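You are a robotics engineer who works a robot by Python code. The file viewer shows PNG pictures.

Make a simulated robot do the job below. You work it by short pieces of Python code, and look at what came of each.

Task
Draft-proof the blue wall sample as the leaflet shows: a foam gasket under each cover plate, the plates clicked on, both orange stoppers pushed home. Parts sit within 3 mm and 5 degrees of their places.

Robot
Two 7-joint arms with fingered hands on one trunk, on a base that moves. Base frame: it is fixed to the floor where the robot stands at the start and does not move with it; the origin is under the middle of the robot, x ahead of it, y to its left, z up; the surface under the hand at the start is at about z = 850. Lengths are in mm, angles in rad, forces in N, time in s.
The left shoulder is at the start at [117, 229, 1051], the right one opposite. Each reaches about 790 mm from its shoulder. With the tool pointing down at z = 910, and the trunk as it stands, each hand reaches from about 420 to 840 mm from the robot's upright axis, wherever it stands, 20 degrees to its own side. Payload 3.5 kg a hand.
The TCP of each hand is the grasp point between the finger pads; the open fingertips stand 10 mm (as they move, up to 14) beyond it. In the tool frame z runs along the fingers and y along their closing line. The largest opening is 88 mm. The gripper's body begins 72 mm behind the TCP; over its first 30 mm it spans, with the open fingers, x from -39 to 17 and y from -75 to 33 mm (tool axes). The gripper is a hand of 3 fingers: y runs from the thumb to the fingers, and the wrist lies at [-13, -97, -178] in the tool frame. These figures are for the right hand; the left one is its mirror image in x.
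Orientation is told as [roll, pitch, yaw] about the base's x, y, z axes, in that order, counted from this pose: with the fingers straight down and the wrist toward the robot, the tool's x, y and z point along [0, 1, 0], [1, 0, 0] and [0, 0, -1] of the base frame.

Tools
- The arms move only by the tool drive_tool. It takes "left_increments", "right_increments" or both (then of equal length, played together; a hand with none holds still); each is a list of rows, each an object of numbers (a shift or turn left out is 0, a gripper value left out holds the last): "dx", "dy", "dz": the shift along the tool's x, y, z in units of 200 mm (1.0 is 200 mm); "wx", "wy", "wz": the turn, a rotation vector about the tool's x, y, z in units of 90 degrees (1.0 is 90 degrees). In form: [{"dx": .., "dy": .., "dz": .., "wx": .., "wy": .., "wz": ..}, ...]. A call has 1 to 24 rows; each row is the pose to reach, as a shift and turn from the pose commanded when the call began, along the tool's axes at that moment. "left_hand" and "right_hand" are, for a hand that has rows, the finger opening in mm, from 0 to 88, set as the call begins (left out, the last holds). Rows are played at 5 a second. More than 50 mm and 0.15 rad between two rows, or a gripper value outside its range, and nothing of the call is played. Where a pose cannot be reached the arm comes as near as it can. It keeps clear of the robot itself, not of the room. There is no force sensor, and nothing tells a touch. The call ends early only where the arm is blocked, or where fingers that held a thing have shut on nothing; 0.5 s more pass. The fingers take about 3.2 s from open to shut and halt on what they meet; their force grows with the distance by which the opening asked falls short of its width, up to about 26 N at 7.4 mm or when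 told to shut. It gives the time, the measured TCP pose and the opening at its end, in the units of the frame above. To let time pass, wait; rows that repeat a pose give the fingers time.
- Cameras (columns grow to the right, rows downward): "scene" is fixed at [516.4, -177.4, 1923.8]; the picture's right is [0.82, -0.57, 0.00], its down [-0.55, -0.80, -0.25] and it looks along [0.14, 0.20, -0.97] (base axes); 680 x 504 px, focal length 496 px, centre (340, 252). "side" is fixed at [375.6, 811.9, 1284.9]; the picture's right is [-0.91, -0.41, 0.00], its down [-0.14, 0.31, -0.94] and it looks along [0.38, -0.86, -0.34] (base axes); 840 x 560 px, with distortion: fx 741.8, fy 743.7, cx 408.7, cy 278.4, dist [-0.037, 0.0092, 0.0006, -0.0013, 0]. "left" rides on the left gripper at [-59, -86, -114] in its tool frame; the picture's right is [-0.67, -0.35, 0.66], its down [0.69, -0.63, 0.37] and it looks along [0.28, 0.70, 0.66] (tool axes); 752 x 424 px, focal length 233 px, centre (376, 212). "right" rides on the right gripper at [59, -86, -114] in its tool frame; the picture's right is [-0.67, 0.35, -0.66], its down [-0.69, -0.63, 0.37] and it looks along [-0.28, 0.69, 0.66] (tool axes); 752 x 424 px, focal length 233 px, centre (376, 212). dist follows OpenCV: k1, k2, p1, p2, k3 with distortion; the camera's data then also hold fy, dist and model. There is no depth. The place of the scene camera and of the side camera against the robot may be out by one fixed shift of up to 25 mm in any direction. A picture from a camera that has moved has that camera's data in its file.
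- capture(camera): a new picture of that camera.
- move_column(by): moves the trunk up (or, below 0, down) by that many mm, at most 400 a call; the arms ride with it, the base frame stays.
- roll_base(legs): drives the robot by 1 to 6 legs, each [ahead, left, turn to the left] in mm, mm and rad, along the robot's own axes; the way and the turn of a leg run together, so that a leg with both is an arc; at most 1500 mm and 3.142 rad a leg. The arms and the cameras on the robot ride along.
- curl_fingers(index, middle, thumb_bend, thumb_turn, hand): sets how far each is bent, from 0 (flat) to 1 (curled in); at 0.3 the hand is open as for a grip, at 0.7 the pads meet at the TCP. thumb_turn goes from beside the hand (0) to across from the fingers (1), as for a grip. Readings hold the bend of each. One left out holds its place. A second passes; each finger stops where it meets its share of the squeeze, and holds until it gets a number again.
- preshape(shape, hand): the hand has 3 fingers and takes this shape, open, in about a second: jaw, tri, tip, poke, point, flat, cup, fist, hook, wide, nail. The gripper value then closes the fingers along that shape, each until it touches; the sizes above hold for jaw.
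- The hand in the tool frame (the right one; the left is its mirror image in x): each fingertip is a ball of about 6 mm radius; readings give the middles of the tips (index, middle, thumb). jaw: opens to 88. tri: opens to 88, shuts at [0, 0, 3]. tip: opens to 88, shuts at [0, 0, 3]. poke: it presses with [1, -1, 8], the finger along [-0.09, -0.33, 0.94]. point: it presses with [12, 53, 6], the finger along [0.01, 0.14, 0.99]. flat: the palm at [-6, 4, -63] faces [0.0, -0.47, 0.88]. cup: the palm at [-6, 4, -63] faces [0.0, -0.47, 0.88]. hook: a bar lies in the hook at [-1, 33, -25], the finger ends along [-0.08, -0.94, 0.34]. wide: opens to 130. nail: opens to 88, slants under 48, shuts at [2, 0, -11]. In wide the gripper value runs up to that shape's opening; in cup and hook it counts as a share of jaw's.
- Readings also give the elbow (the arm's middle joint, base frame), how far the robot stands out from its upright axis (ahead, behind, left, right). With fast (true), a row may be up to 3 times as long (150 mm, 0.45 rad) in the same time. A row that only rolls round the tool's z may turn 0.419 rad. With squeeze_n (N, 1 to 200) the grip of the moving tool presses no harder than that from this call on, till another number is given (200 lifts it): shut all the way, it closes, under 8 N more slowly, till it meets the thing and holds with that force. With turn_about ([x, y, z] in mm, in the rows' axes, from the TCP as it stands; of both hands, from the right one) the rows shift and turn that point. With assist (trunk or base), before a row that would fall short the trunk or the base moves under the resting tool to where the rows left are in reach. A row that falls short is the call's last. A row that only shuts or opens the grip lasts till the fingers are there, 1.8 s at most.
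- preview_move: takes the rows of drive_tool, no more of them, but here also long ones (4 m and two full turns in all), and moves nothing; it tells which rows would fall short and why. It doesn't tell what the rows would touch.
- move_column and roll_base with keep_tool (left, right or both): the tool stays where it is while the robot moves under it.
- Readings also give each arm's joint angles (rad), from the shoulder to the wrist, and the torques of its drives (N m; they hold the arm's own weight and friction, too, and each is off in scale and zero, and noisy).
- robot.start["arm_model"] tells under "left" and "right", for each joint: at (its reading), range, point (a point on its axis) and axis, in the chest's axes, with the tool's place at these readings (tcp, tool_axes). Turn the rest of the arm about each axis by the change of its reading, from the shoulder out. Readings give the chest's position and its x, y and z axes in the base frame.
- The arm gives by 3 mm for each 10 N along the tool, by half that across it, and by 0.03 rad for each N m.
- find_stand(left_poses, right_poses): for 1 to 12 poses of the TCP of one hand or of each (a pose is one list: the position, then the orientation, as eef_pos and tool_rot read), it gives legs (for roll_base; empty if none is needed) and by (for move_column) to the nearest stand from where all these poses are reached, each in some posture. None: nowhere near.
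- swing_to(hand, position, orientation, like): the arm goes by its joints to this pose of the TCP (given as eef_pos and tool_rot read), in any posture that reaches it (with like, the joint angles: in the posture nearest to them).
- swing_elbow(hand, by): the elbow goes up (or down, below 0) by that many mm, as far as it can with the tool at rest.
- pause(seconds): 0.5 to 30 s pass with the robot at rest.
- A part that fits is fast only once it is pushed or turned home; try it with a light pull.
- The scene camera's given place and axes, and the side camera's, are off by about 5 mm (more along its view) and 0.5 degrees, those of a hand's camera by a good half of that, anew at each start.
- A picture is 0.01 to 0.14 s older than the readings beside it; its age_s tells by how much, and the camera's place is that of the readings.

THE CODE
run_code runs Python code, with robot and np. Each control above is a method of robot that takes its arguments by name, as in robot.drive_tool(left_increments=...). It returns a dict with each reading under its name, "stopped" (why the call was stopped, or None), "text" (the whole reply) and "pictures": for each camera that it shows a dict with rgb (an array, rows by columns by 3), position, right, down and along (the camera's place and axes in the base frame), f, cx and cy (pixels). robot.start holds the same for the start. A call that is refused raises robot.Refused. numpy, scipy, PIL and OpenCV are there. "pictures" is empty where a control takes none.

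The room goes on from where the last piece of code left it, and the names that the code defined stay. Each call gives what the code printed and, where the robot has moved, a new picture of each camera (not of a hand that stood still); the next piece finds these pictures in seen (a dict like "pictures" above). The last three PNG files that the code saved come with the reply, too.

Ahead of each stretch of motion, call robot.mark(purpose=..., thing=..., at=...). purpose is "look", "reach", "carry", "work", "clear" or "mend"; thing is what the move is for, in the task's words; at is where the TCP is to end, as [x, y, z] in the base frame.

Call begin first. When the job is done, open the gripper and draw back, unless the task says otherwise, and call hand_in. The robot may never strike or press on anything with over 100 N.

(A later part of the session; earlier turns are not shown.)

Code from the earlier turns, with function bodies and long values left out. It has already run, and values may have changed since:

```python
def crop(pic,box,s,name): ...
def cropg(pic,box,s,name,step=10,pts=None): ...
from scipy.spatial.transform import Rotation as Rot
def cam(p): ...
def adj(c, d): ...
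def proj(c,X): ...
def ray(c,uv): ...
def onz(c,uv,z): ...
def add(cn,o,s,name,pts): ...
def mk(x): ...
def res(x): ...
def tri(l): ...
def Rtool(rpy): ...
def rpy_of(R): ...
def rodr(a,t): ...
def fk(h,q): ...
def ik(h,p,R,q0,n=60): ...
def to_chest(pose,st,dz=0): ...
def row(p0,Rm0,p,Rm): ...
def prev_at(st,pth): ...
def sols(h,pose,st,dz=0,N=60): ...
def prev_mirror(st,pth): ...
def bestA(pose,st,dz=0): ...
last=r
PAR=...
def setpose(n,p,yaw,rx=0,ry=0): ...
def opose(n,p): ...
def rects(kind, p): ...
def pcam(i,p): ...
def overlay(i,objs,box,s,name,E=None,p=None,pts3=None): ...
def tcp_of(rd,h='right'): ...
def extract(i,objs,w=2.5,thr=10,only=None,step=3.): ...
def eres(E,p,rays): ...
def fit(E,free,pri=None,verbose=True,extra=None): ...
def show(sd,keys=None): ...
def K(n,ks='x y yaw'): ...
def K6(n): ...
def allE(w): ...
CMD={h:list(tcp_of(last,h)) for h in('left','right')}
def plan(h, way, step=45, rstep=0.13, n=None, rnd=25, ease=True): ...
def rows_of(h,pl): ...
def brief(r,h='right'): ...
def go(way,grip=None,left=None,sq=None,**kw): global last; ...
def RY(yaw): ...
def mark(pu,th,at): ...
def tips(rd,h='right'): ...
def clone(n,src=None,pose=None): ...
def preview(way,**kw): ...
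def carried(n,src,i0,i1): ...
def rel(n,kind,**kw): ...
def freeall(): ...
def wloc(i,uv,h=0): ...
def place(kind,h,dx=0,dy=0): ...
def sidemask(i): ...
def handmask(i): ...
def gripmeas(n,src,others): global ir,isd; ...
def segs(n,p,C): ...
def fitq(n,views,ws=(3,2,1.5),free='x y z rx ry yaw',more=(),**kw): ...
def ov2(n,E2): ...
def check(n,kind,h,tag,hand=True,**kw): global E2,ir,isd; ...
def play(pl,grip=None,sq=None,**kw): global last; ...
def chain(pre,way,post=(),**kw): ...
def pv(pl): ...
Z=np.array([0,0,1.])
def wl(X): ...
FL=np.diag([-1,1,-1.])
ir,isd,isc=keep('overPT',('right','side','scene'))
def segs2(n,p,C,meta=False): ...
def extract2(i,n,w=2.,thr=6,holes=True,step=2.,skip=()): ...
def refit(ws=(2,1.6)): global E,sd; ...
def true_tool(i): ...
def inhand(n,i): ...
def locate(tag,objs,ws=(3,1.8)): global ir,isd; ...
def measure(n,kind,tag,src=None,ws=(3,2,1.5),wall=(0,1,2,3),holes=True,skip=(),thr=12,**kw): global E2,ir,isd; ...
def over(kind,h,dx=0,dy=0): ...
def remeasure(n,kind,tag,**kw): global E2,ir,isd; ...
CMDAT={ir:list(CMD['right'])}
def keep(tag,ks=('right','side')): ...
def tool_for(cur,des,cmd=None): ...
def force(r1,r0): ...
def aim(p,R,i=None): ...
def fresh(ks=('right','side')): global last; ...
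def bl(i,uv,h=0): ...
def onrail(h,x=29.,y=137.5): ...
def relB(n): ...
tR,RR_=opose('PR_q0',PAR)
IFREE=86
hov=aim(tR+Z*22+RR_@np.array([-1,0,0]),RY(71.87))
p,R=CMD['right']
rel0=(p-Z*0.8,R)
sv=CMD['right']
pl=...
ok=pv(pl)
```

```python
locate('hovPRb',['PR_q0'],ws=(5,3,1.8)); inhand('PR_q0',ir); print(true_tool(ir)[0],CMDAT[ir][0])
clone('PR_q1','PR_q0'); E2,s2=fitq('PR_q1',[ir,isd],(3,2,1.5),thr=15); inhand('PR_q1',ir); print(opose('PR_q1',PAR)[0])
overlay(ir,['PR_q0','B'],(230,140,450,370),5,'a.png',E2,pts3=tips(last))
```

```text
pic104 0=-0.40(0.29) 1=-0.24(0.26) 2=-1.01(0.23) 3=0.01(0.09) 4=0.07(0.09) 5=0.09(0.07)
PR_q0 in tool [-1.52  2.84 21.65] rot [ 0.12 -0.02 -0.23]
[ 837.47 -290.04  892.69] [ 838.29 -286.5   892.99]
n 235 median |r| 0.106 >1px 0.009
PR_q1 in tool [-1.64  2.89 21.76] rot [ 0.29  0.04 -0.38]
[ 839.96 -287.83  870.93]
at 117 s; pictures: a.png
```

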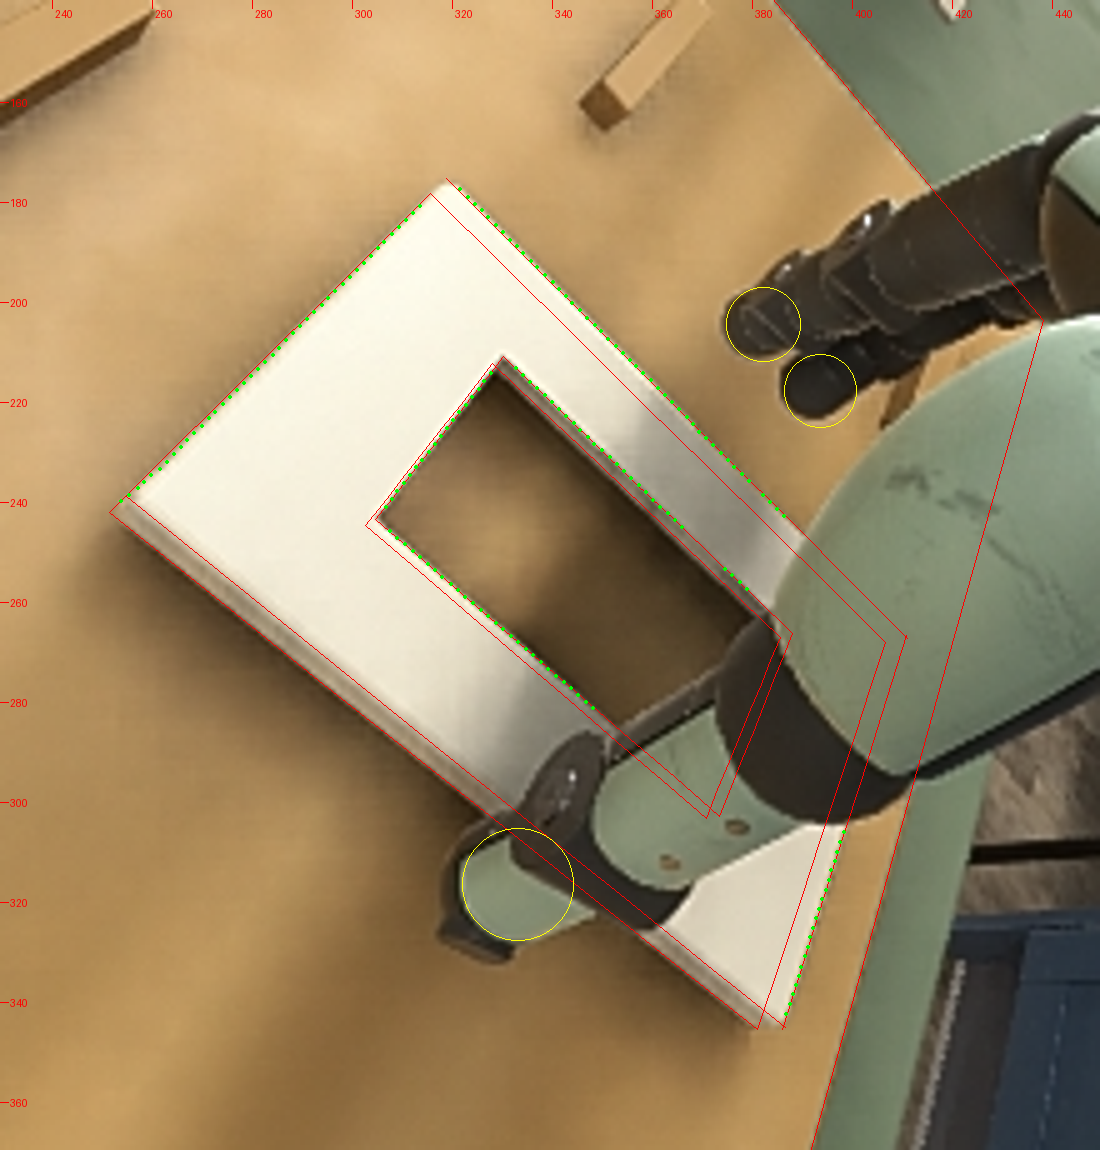

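```python
IFREE=ir
def atPR(h,dy=0): return aim(tR+Z*h+RR_@np.array([-1.3,dy,0]),RR_@FL)
pl=[atPR(14,-1.1),atPR(6,-1.1),atPR(1.2,-1.1)]
if pv(pl): r0=play(pl)
```

```text
3 every row is in reach
t 118.7 stopped None pos [ 838.3 -284.8  872.6] rpy [-0.23 -0.06 71.62] err [-0.79  0.15  0.06] [-0.1  -0.07  0.06] w 79.5 tips [[5.6, 46.7, 3.2], [-9.1, 45.5, 3.1], [-0.1, -46.5, 2.3]] 
   q [1.105, 1.529, -0.71, 0.942, 2.747, -1.759, -0.791] tau [8.36, 11.53, 5.14, 0.18, 0.26, 0.24, 0.09] elbow [530.6, -332.5, 1037.7] chest [241.6, 123.1, 1029.7]
at 119 s; pictures: scene, right, side
```

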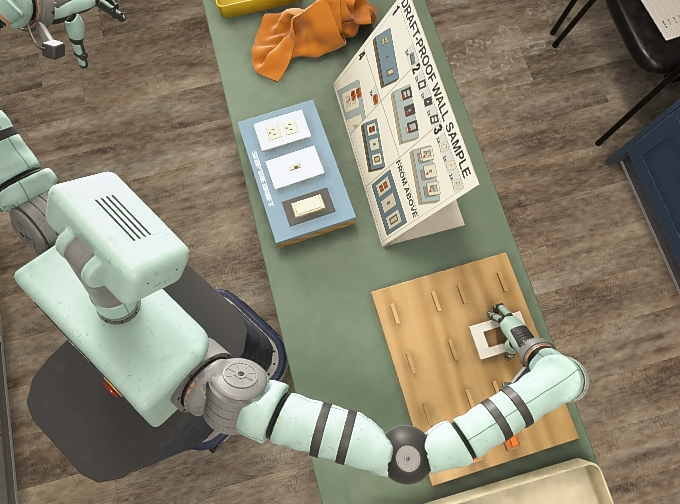

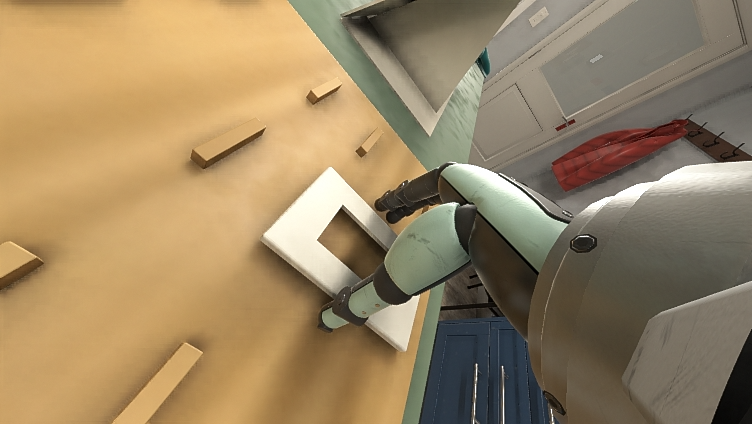

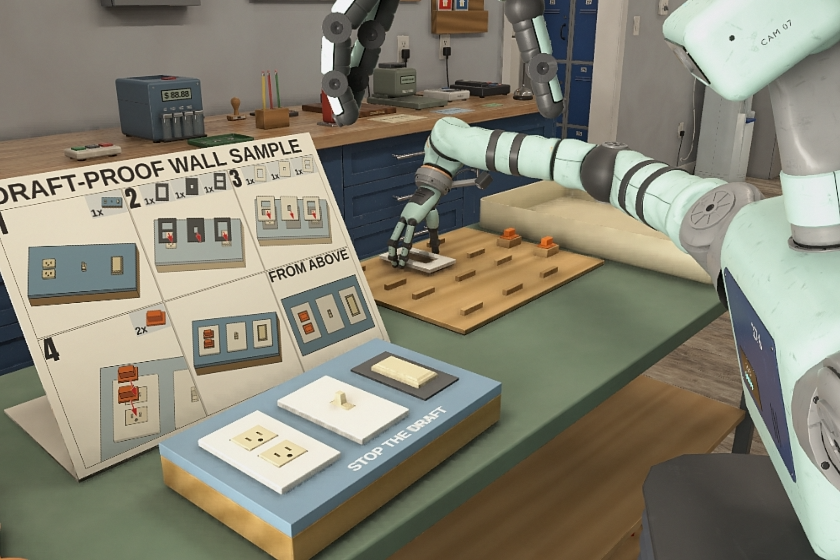

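```python
locate('atPR',['PR_q0'],ws=(4,2.5,1.8)); inhand('PR_q0',ir); print(true_tool(ir)[0],CMDAT[ir][0])
overlay(ir,['PR_q0','B'],(230,140,450,370),5,'a.png',None,pts3=tips(last))
```

```text
pic106 0=-0.10(0.27) 1=0.87(0.24) 2=-1.01(0.22) 3=0.08(0.09) 4=-0.02(0.09) 5=-0.06(0.07)
PR_q0 in tool [-1.72 -1.05  2.07] rot [0.2  0.09 0.38]
[ 838.52 -286.3   873.09] [ 839.09 -284.95  872.54]
at 119 s; pictures: a.png
```

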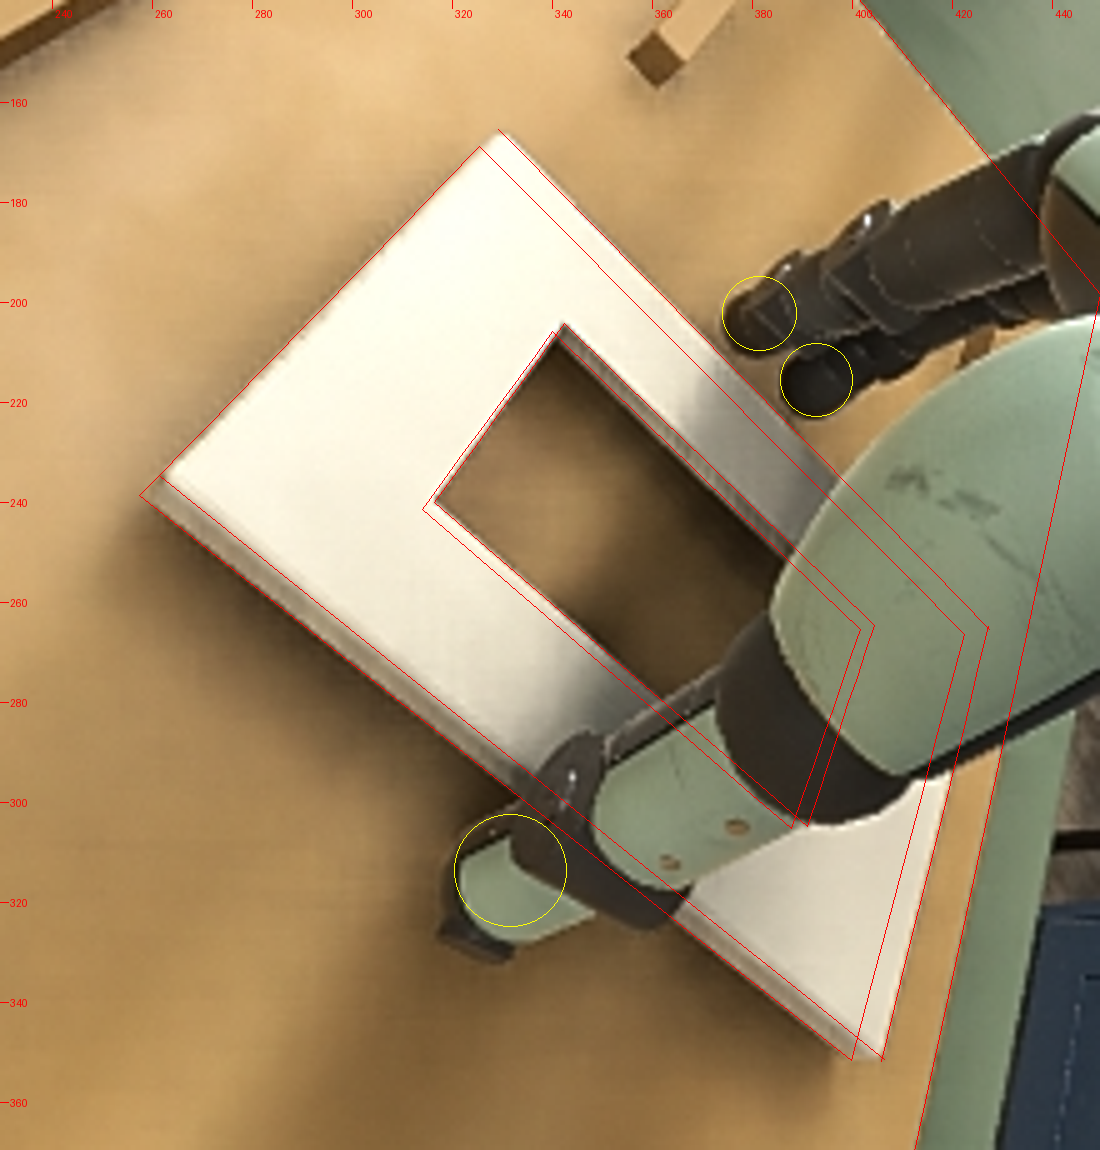

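```python
IFREE=ir
g=atPR(0.9,0.4)
r1=play([g,g],grip=0,sq=7.5); force(r1,r0)
print(last['right_gripper_width'])
if last['right_gripper_width']>67.5: play([g])
mark('carry','rocker cover plate',place('R',10)[0])
play([(g[0]+Z*3.5,g[1]),(g[0]+Z*11.5,g[1])])
```

```text
t 119.5 stopped None pos [ 838.7 -285.5  871.5] rpy [-0.23 -0.46 72.08] err [-0.58  0.21  0.11] [ 0.06 -0.22  0.14] w 66.6 tips [[4.6, 40.2, 4.0], [-9.2, 38.6, 2.8], [1.1, -41.2, 2.8]] 
   q [1.105, 1.52, -0.707, 0.927, 2.756, -1.77, -0.805] tau [8.52, 11.2, 5.02, 0.43, 0.3, 0.26, 0.03] elbow [533.9, -331.9, 1037.9] chest [241.5, 123.1, 1029.7]
force on hand [-0.12 -0.57  0.27]
66.6
t 120.4 stopped None pos [ 838.4 -285.9  885.4] rpy [-0.29 -0.46 72.08] err [-0.88 -0.19  2.51] [ 0.04 -0.28  0.14] w 67.0 tips [[4.3, 40.7, 3.8], [-9.2, 40.8, 2.8], [0.9, -37.9, 2.3]] 
   q [1.084, 1.499, -0.595, 0.915, 2.714, -1.843, -0.74] tau [8.65, 11.14, 5.14, 0.59, 0.27, 0.2, 0.09] elbow [535.8, -331.8, 1033.3] chest [241.4, 123.1, 1030.0]
at 120 s; pictures: scene, right, side
```

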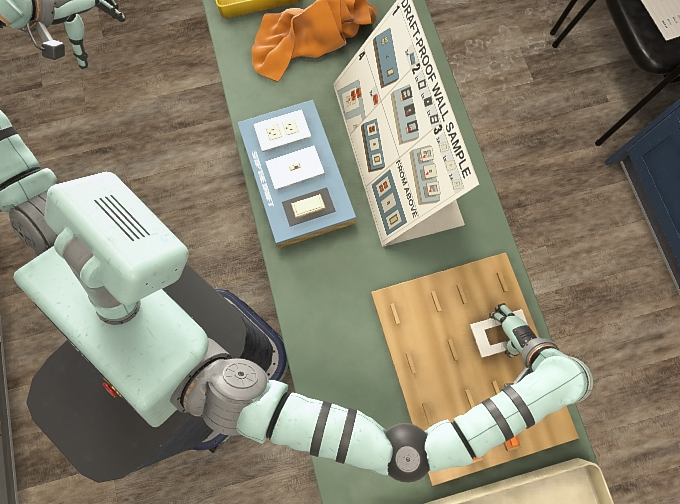

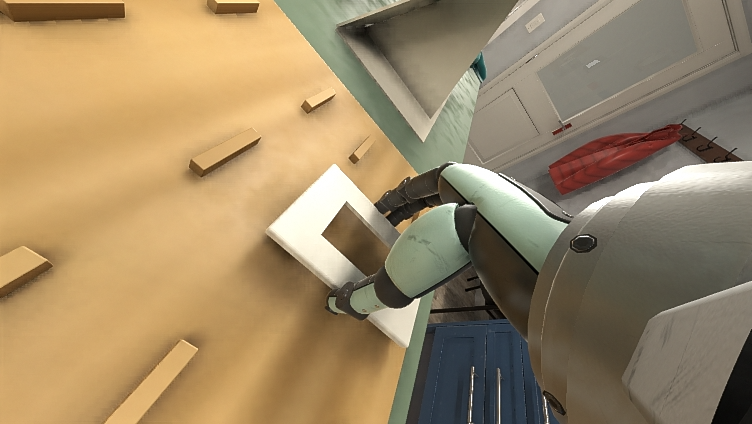

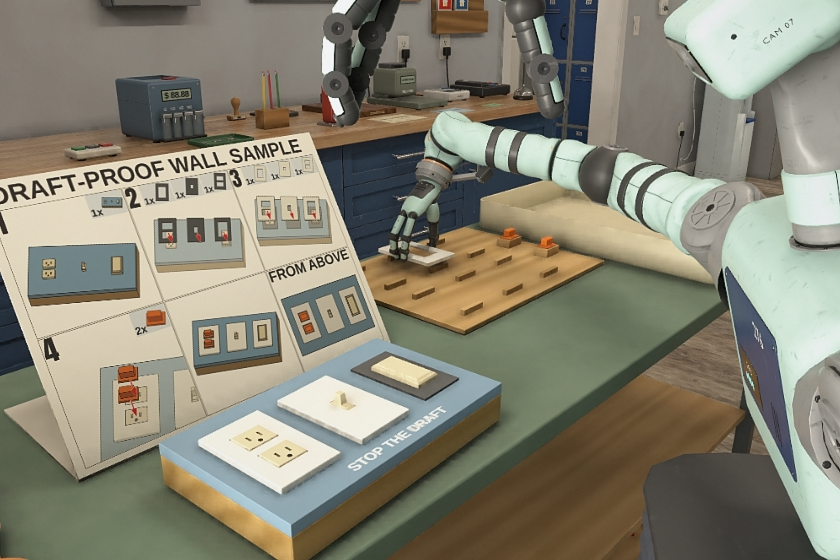

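```python
i0=ir; locate('liftPR',[],ws=(3,1.8)); carried('PR_q','PR_q0',i0,ir)
E2,s2=fitq('PR_q',[ir,isd],(4,3,2,1.5),thr=15); inhand('PR_q',ir); print(opose('PR_q',PAR)[0],true_tool(ir)[0],CMDAT[ir][0]); ov2('PR_q',E2)
```

```text
pic108 0=-0.13(0.32) 1=0.21(0.43) 2=0.04(0.49) 3=0.07(0.09) 4=0.06(0.09) 5=0.04(0.09)
n 179 median |r| 0.188 >1px 0.056
PR_q in tool [-1.7   1.48  0.54] rot [-0.49  0.39 -1.26]
[ 841.36 -284.52  883.08] [ 839.28 -285.4   883.6 ] [ 839.28 -285.71  882.89]
at 120 s; pictures: a.png, b.png
```

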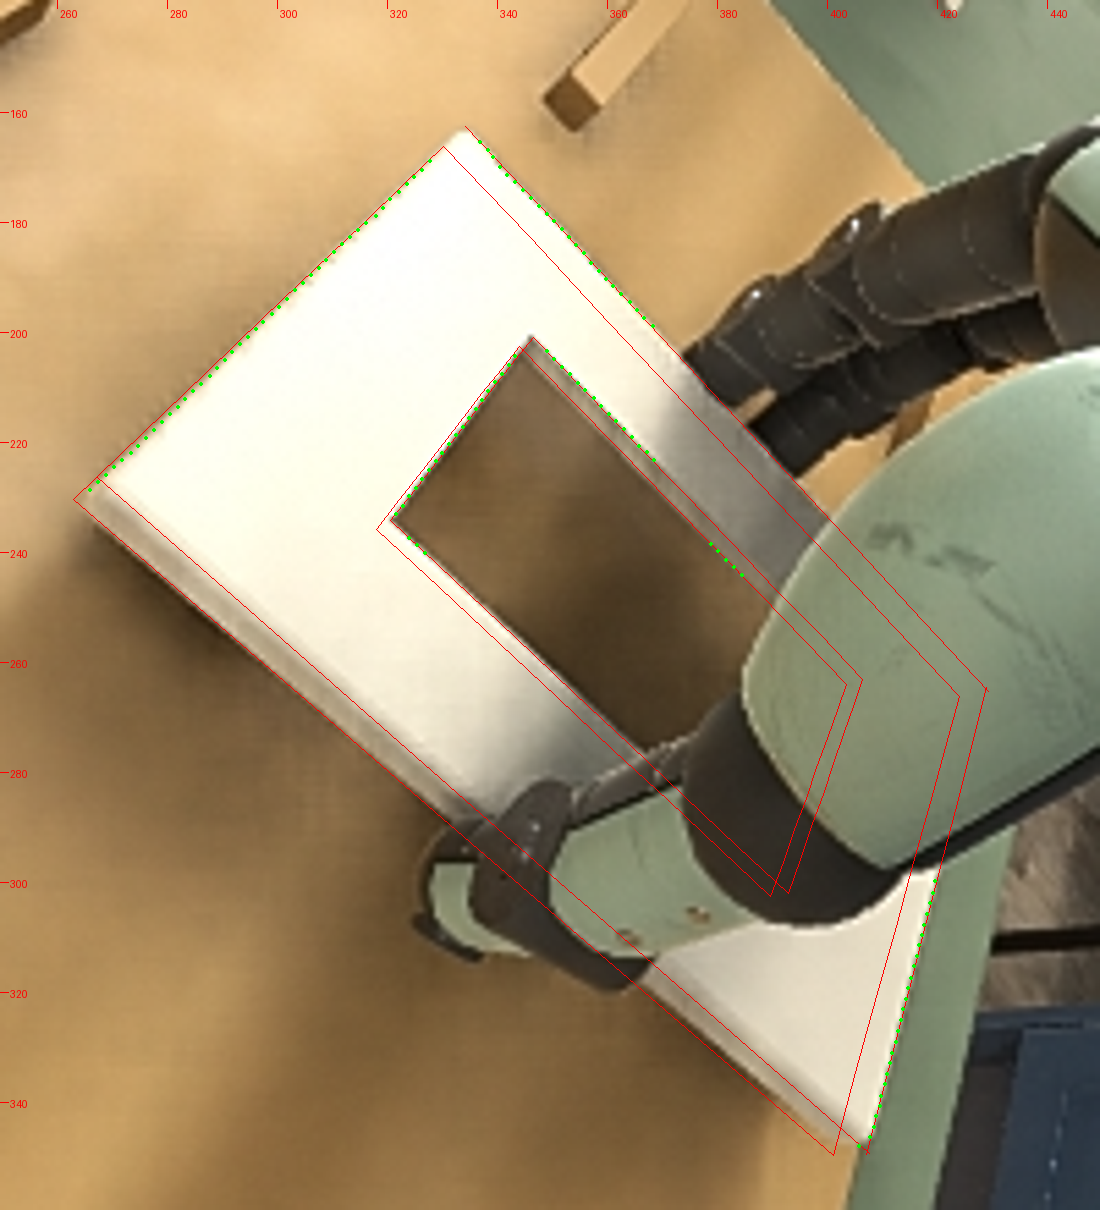

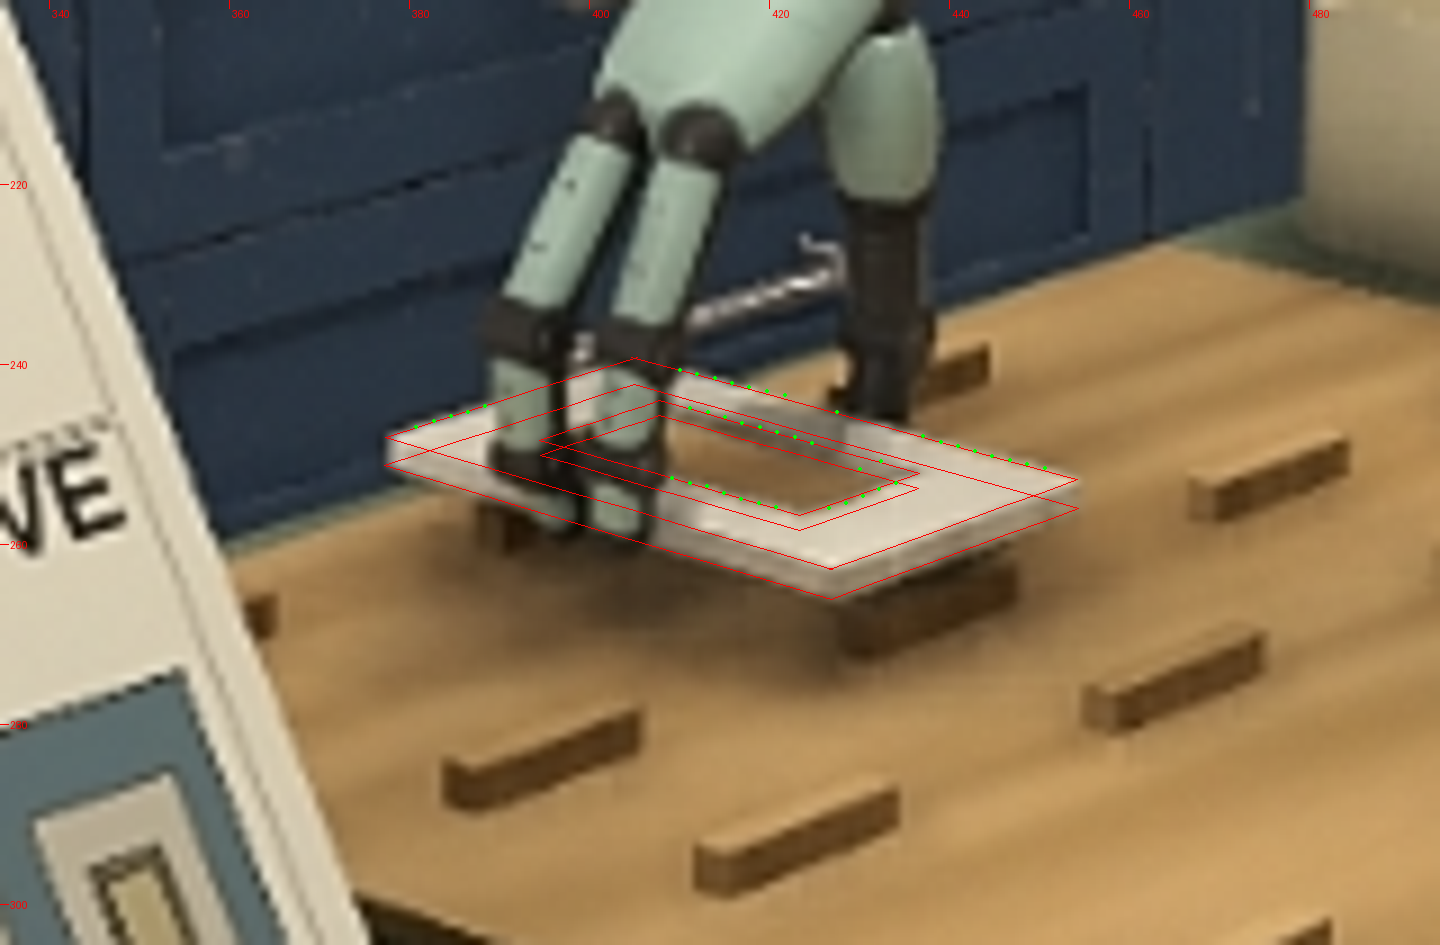

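```python
cur=opose('PR_q',PAR); tt=true_tool(ir)
hov=tool_for(cur,place('R',21),cmd=tt)
p,R=CMD['right']
pl=chain([(p+np.array([-3,4,14.]),R)],[(p+np.array([-22,35,45.]),R),([750,-150,947],RY(72.5)),([662,-10,958],RY(73.5)),(np.r_[hov[0][:2]+[0,-14],948],hov[1]),(hov[0]+Z*8,hov[1])],post=[hov],rnd=28)
print(np.array([x[0] for x in pl]).round(0))
if pv(pl): play(pl)
```

```text
[[ 836. -282.  897.]
 [ 828. -268.  911.]
 [ 808. -236.  930.]
 [ 784. -201.  937.]
 [ 760. -165.  944.]
 [ 737. -129.  949.]
 [ 714.  -92.  952.]
 [ 691.  -56.  954.]
 [ 669.  -19.  957.]
 [ 662.   23.  956.]
 [ 662.   66.  953.]
 [ 662.  109.  950.]
 [ 662.  149.  941.]
 [ 662.  163.  927.]
 [ 662.  163.  919.]]
15 every row is in reach
t 123.8 stopped None pos [659.  163.9 919.8] rpy [-0.57 -0.63 75.52] err [-2.53  1.22  1.16] [ 0.1  -0.2   0.09] w 67.4 tips [[4.3, 40.7, 3.8], [-9.2, 40.8, 2.8], [0.1, -38.0, 2.9]] 
   q [1.494, 1.044, -0.808, 2.128, 1.873, -1.463, 0.737] tau [11.15, 4.52, 6.11, -0.35, -0.17, 0.31, 0.02] elbow [628.7, -210.6, 1016.2] chest [241.6, 126.0, 1030.1]
at 124 s; pictures: scene, right, side
```

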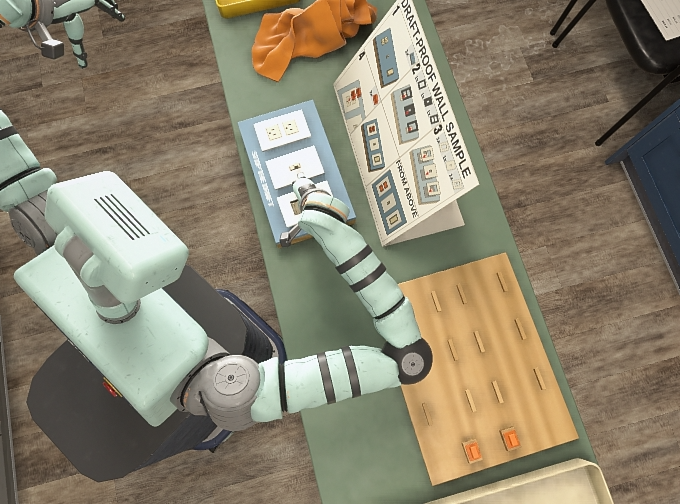

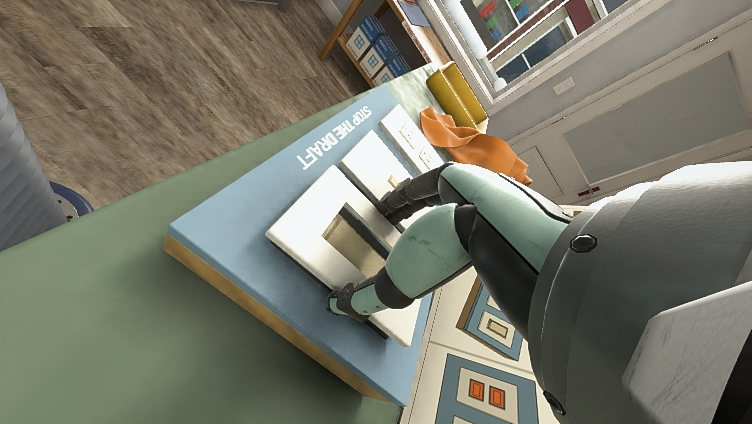

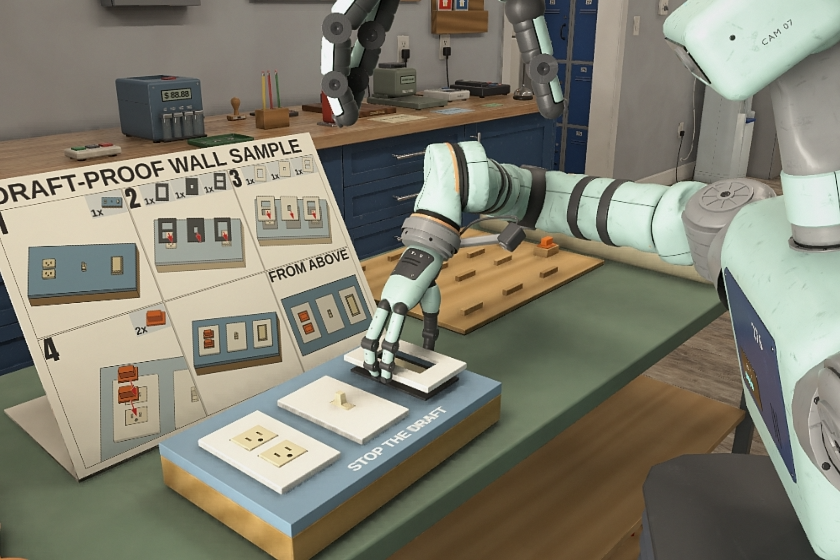

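```python
measure('PR_q','R','hovPR')
```

```text
pic110 0=-0.29(0.38) 1=-0.82(0.24) 2=-0.74(0.18) 3=-0.02(0.06) 4=0.02(0.09) 5=-0.04(0.07)
carried: PR_q rel. to place [-2.15  0.49 21.62] rot [ 0.05 -0.17  0.04]
n 208 median |r| 0.145 >1px 0.005
PR_q rel. to place [-1.68  0.81 21.49] rot [ 0.08 -0.72  1.24]
sd [0.1  0.13 0.1  0.22 0.14 0.25]
PR_q in tool [-2.17  1.78  0.68] rot [-0.45 -0.15 -0.05]
at 124 s; pictures: a.png, b.png
```

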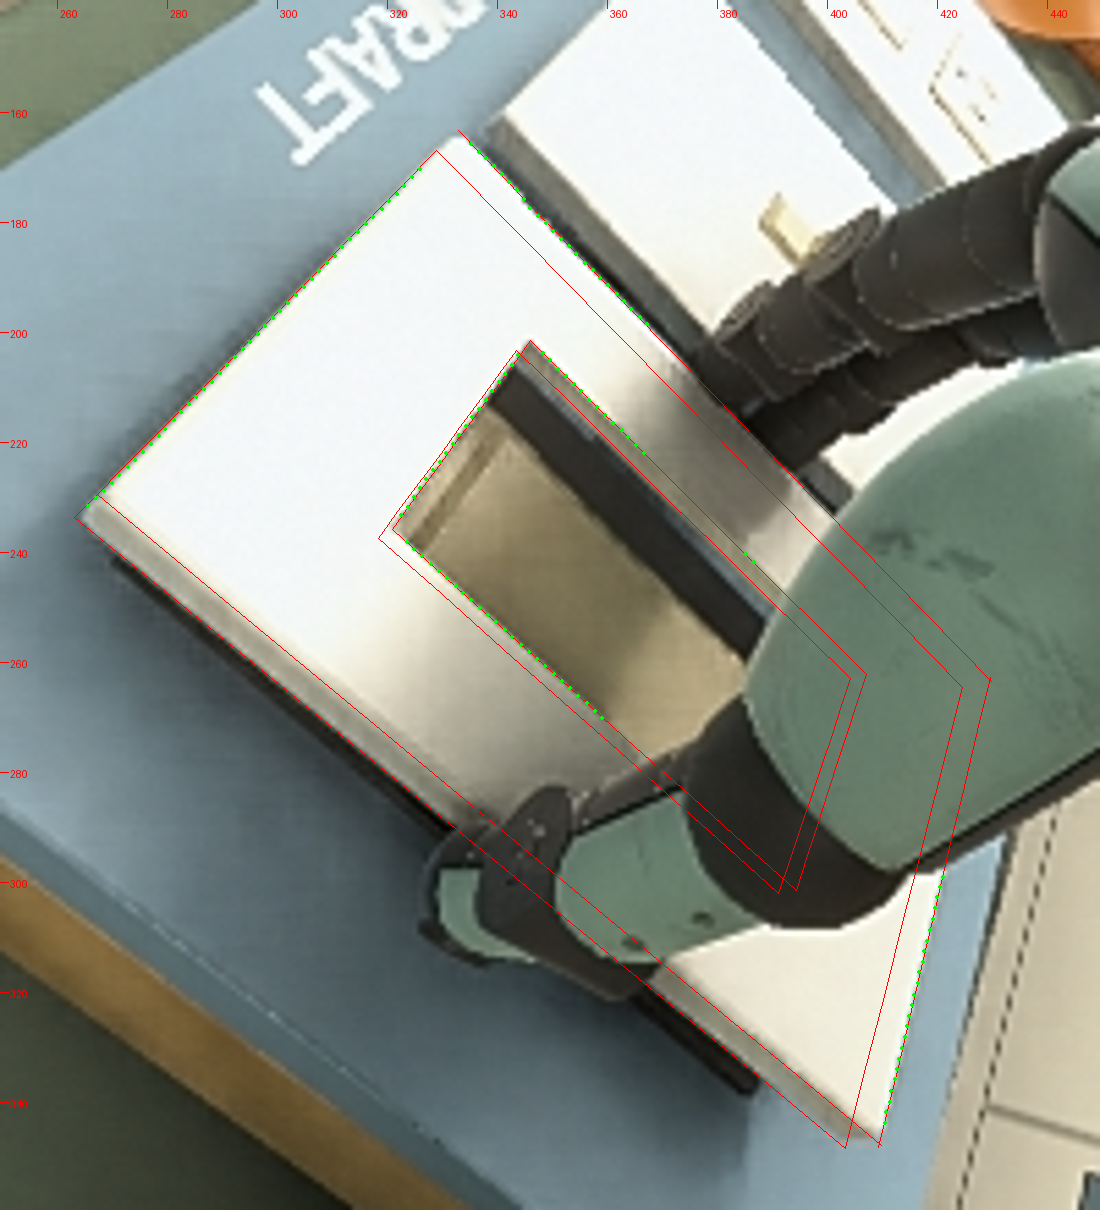

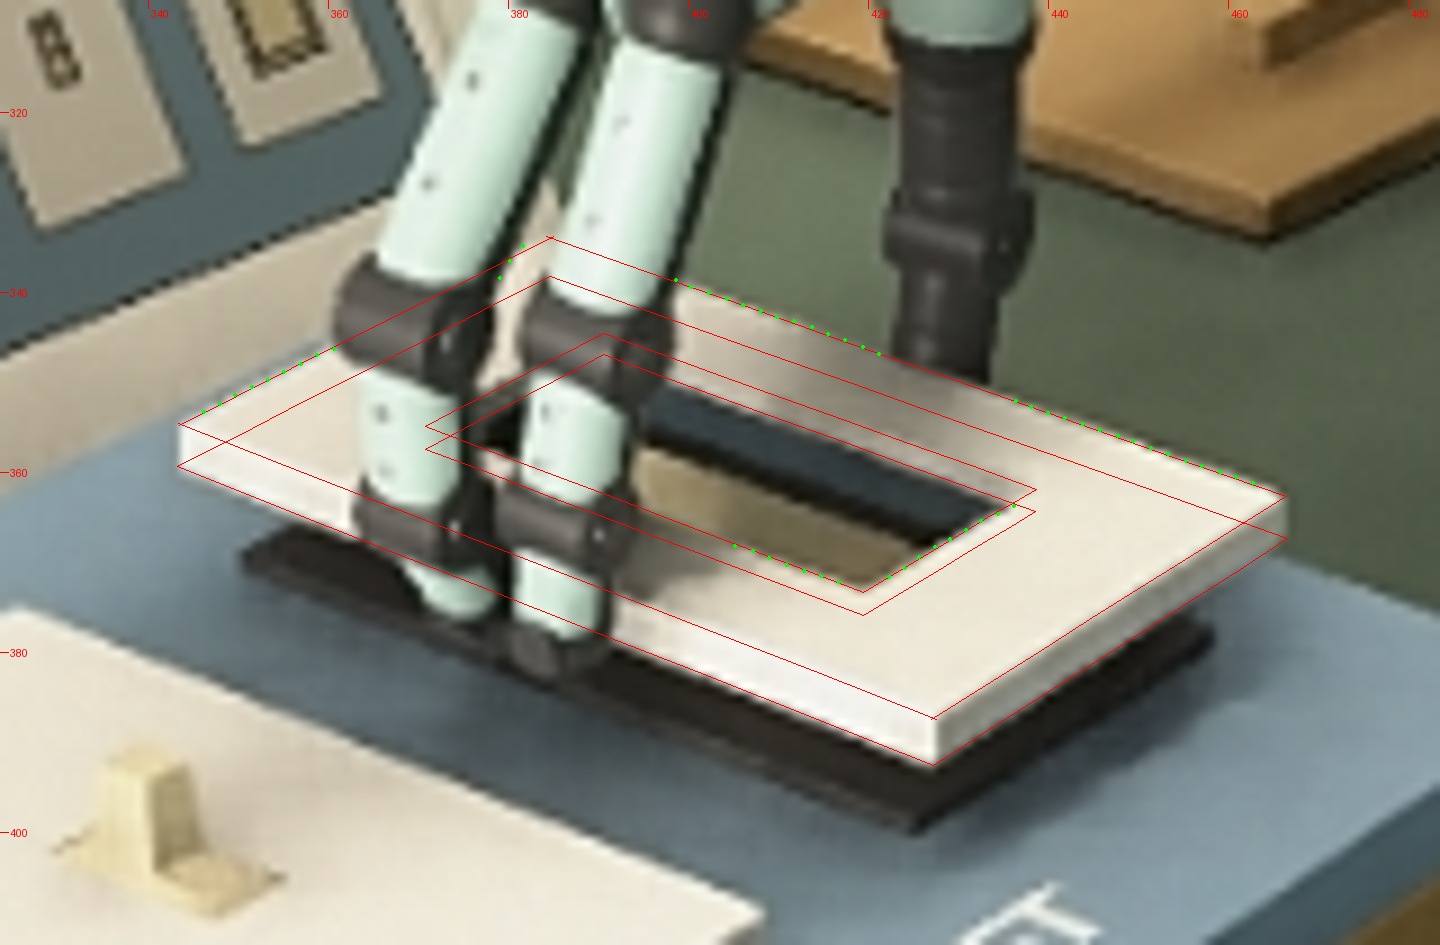

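```python
cur=opose('PR_q',PAR); IFREE=ir; r0=last
r=play([tool_for(cur,place('R',h,-0.5,0.3)) for h in (18.5,15.5)]); force(r,r0)
```

```text
t 125.2 stopped None pos [661.4 160.8 912.8] rpy [ 0.06 -0.17 74.43] err [-1.08 -1.08  0.15] [-0.29 -0.19  0.24] w 66.6 tips [[4.3, 40.7, 3.8], [-9.2, 40.8, 2.8], [0.1, -38.0, 2.9]] 
   q [1.477, 1.045, -0.815, 2.122, 1.859, -1.454, 0.74] tau [11.38, 4.69, 6.0, -0.14, -0.13, 0.3, 0.03] elbow [630.5, -215.0, 1011.4] chest [241.6, 126.2, 1030.0]
force on hand [ 0.42  0.66 -0.44]
at 125 s; pictures: scene, right, side
```

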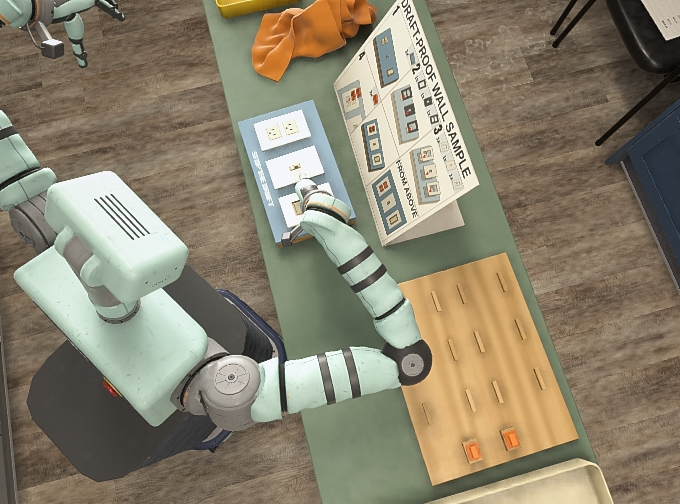

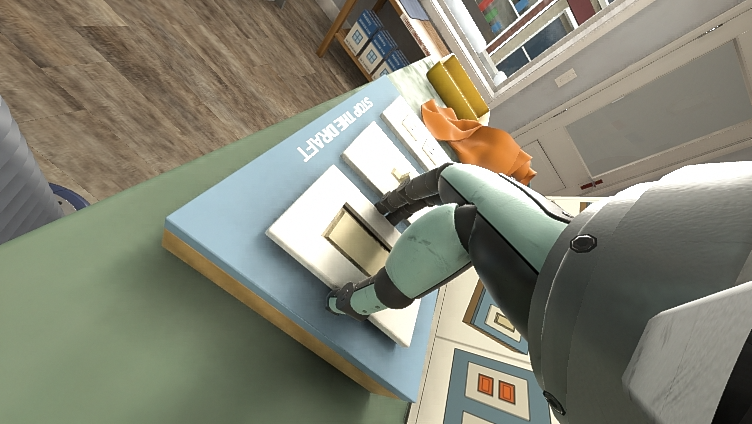

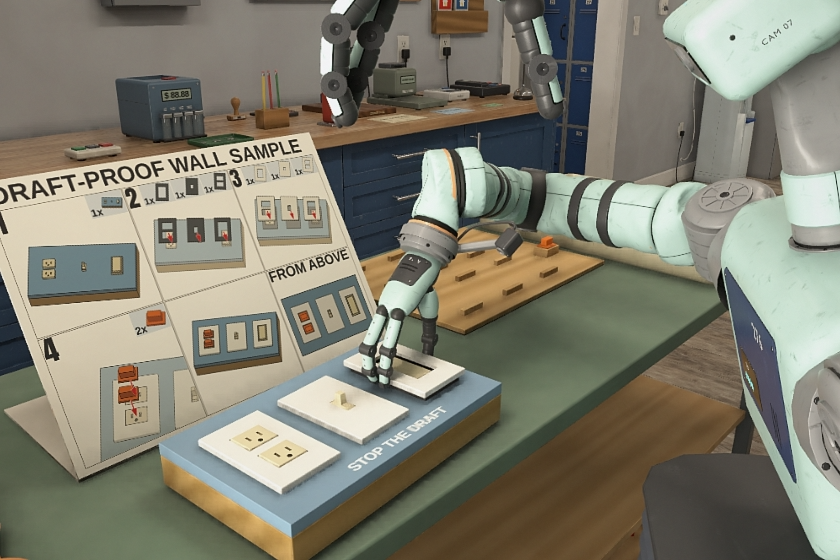

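```python
measure('PR_q','R','lowPR')
```

```text
pic112 0=0.37(0.35) 1=-1.08(0.22) 2=-0.34(0.16) 3=-0.02(0.06) 4=0.04(0.09) 5=0.09(0.06)
carried: PR_q rel. to place [ 1.34 -0.3  14.12] rot [-0.32 -0.06  0.19]
n 214 median |r| 0.149 >1px 0.005
PR_q rel. to place [ 1.1  -0.1  14.04] rot [-0.47 -0.08 -0.17]
sd [0.1  0.13 0.1  0.23 0.14 0.25]
PR_q in tool [-1.93  1.98  0.76] rot [-0.6  -0.17 -0.41]
at 125 s; pictures: a.png, b.png
```

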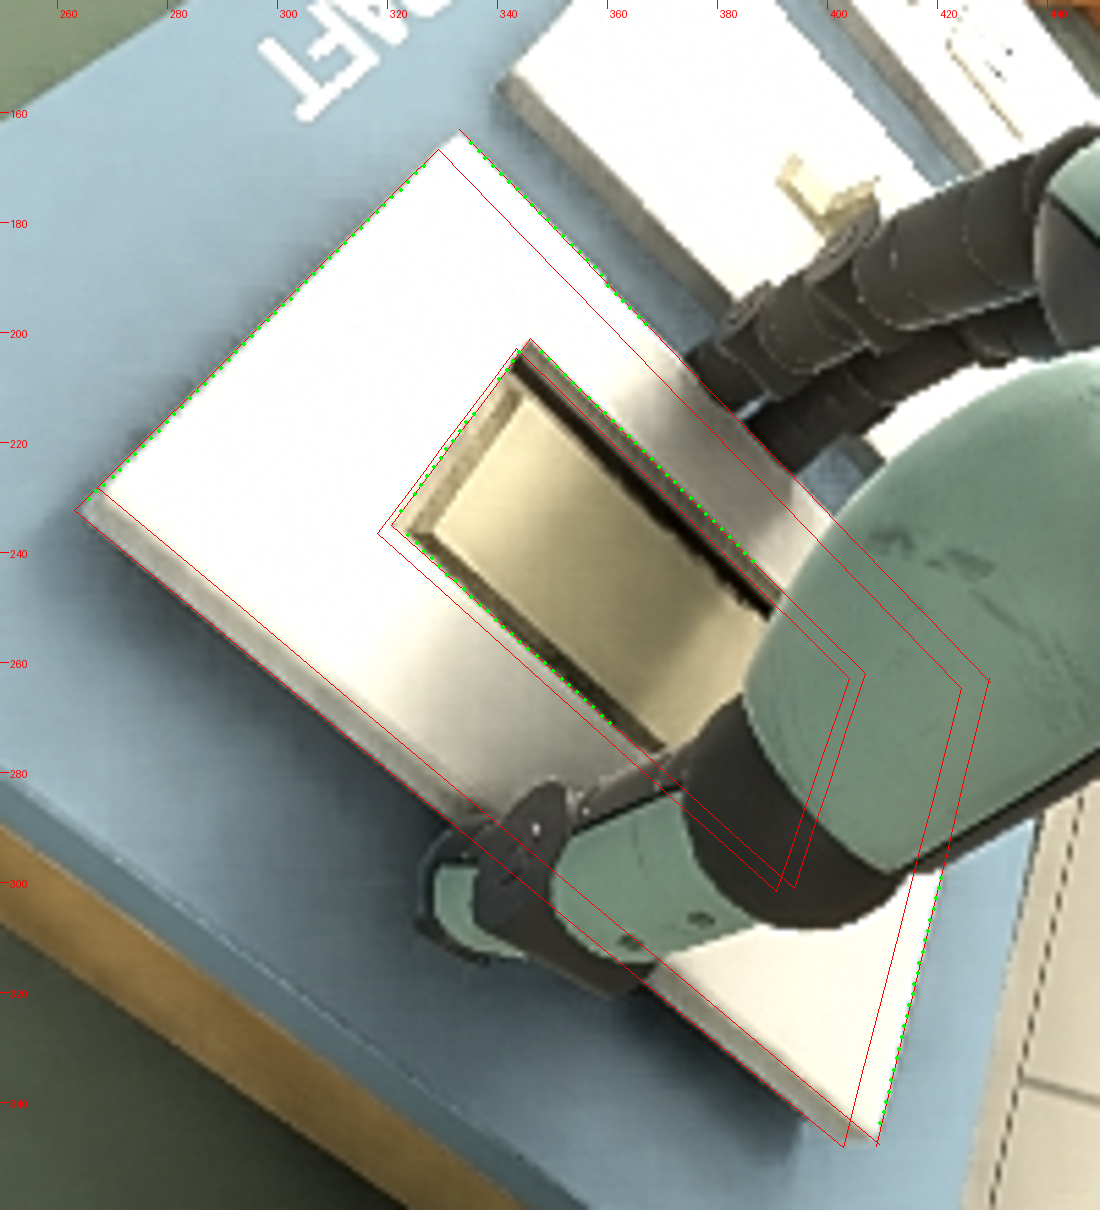

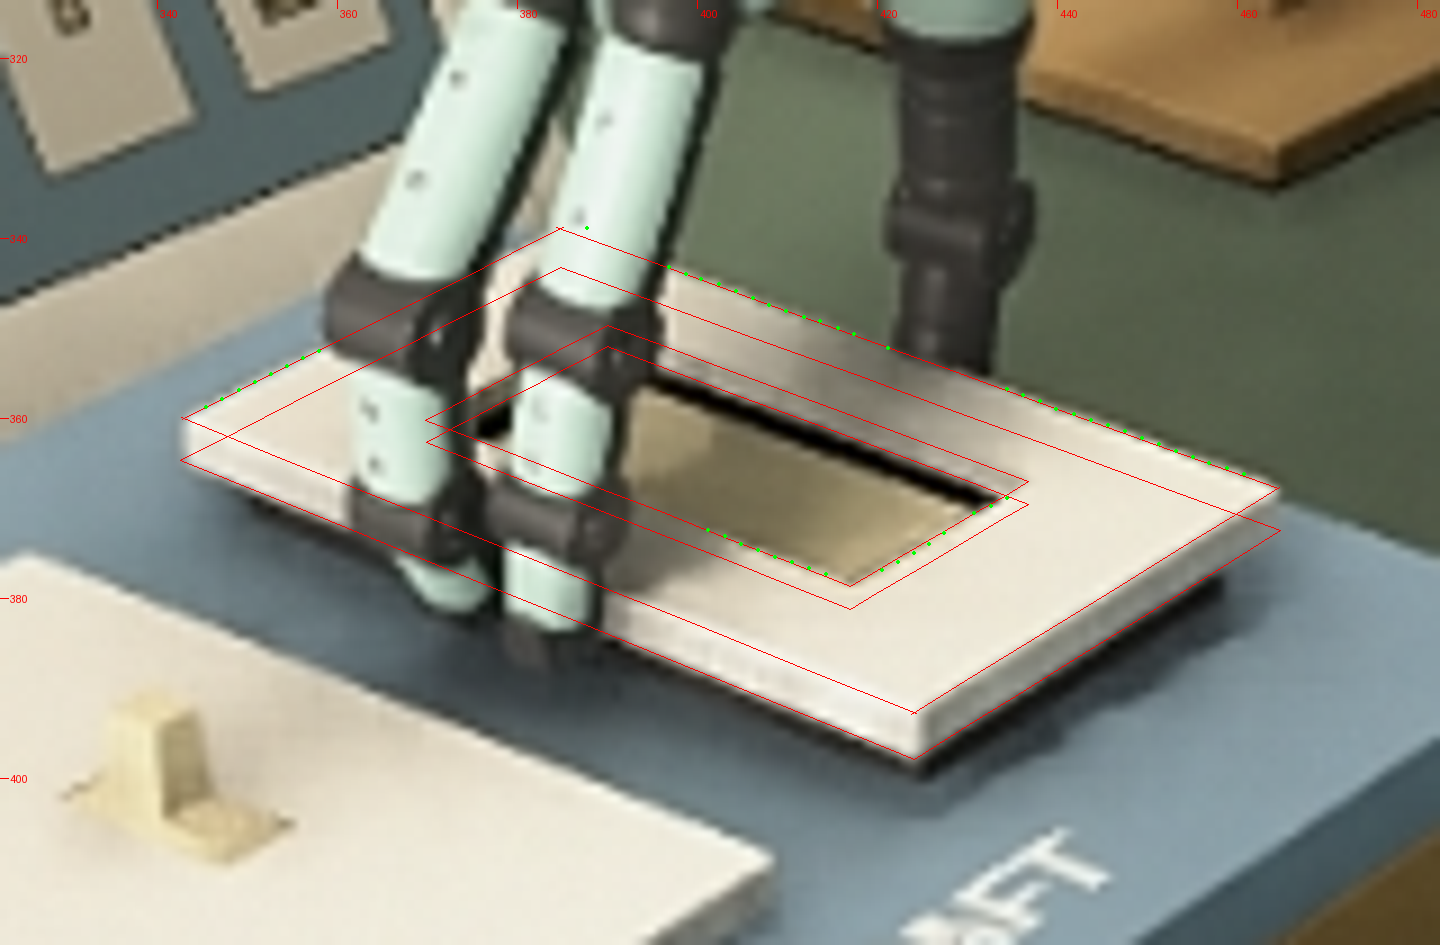

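```python
cur=opose('PR_q',PAR); IFREE=ir; r0=last
r=play([tool_for(cur,place('R',h,0.1,0)) for h in (13.3,11.5,9.8)]); force(r,r0)
```

```text
t 126.1 stopped None pos [661.  161.9 909. ] rpy [ 0.17 -0.57 74.48] err [-0.55 -0.33  0.61] [-0.35 -0.14  0.13] w 66.5 tips [[4.3, 40.7, 3.8], [-9.2, 40.8, 2.8], [0.6, -37.5, 2.7]] 
   q [1.463, 1.047, -0.812, 2.135, 1.84, -1.442, 0.738] tau [11.21, 4.72, 5.77, -0.41, -0.24, 0.06, 0.0] elbow [626.7, -210.7, 1007.4] chest [241.6, 126.3, 1030.0]
force on hand [-0.73  0.08  0.77]
at 126 s; pictures: scene, right, side
```

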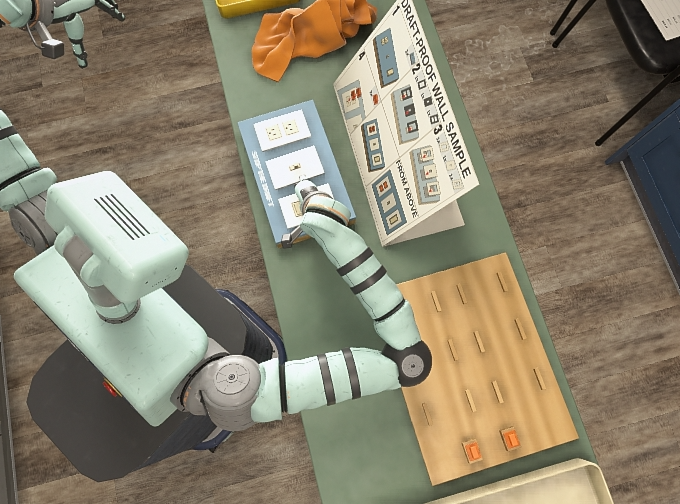

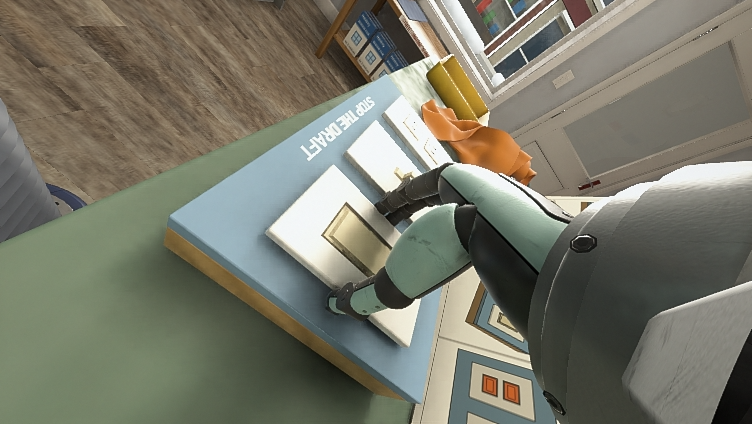

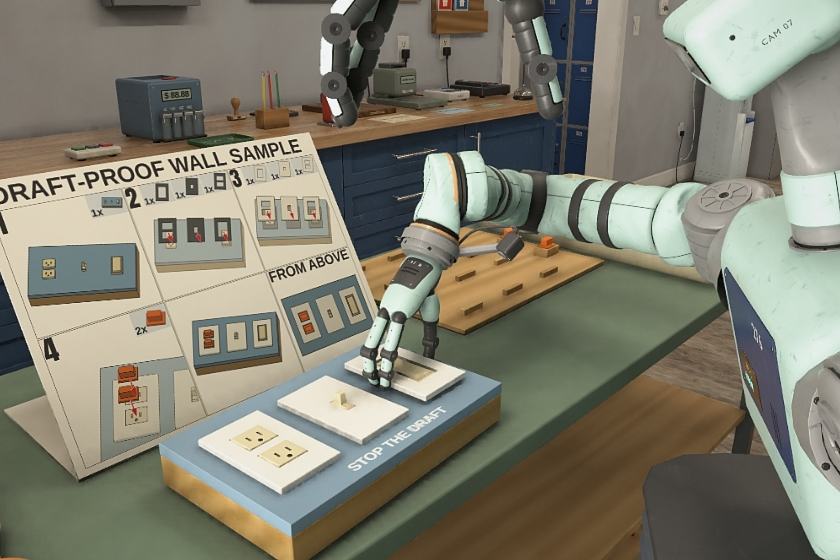

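```python
measure('PR_q','R','downPR',holes=False); print(wl(true_tool(ir)[0]))
```

```text
pic114 0=-0.55(0.36) 1=0.43(0.22) 2=-1.46(0.19) 3=-0.12(0.06) 4=-0.11(0.08) 5=-0.19(0.07)
carried: PR_q rel. to place [-0.16 -0.02  9.49] rot [ 0.21  0.02 -0.21]
n 130 median |r| 0.133 >1px 0.008
PR_q rel. to place [ 0.1  -2.58 10.35] rot [ 1.98  0.6  -0.16]
sd [0.16 0.43 0.16 0.54 0.19 0.32]
PR_q in tool [-2.19 -0.57 -0.14] rot [ 1.16  0.41 -0.37]
[ -1.89 -97.42  10.22]
at 126 s; pictures: a.png, b.png
```

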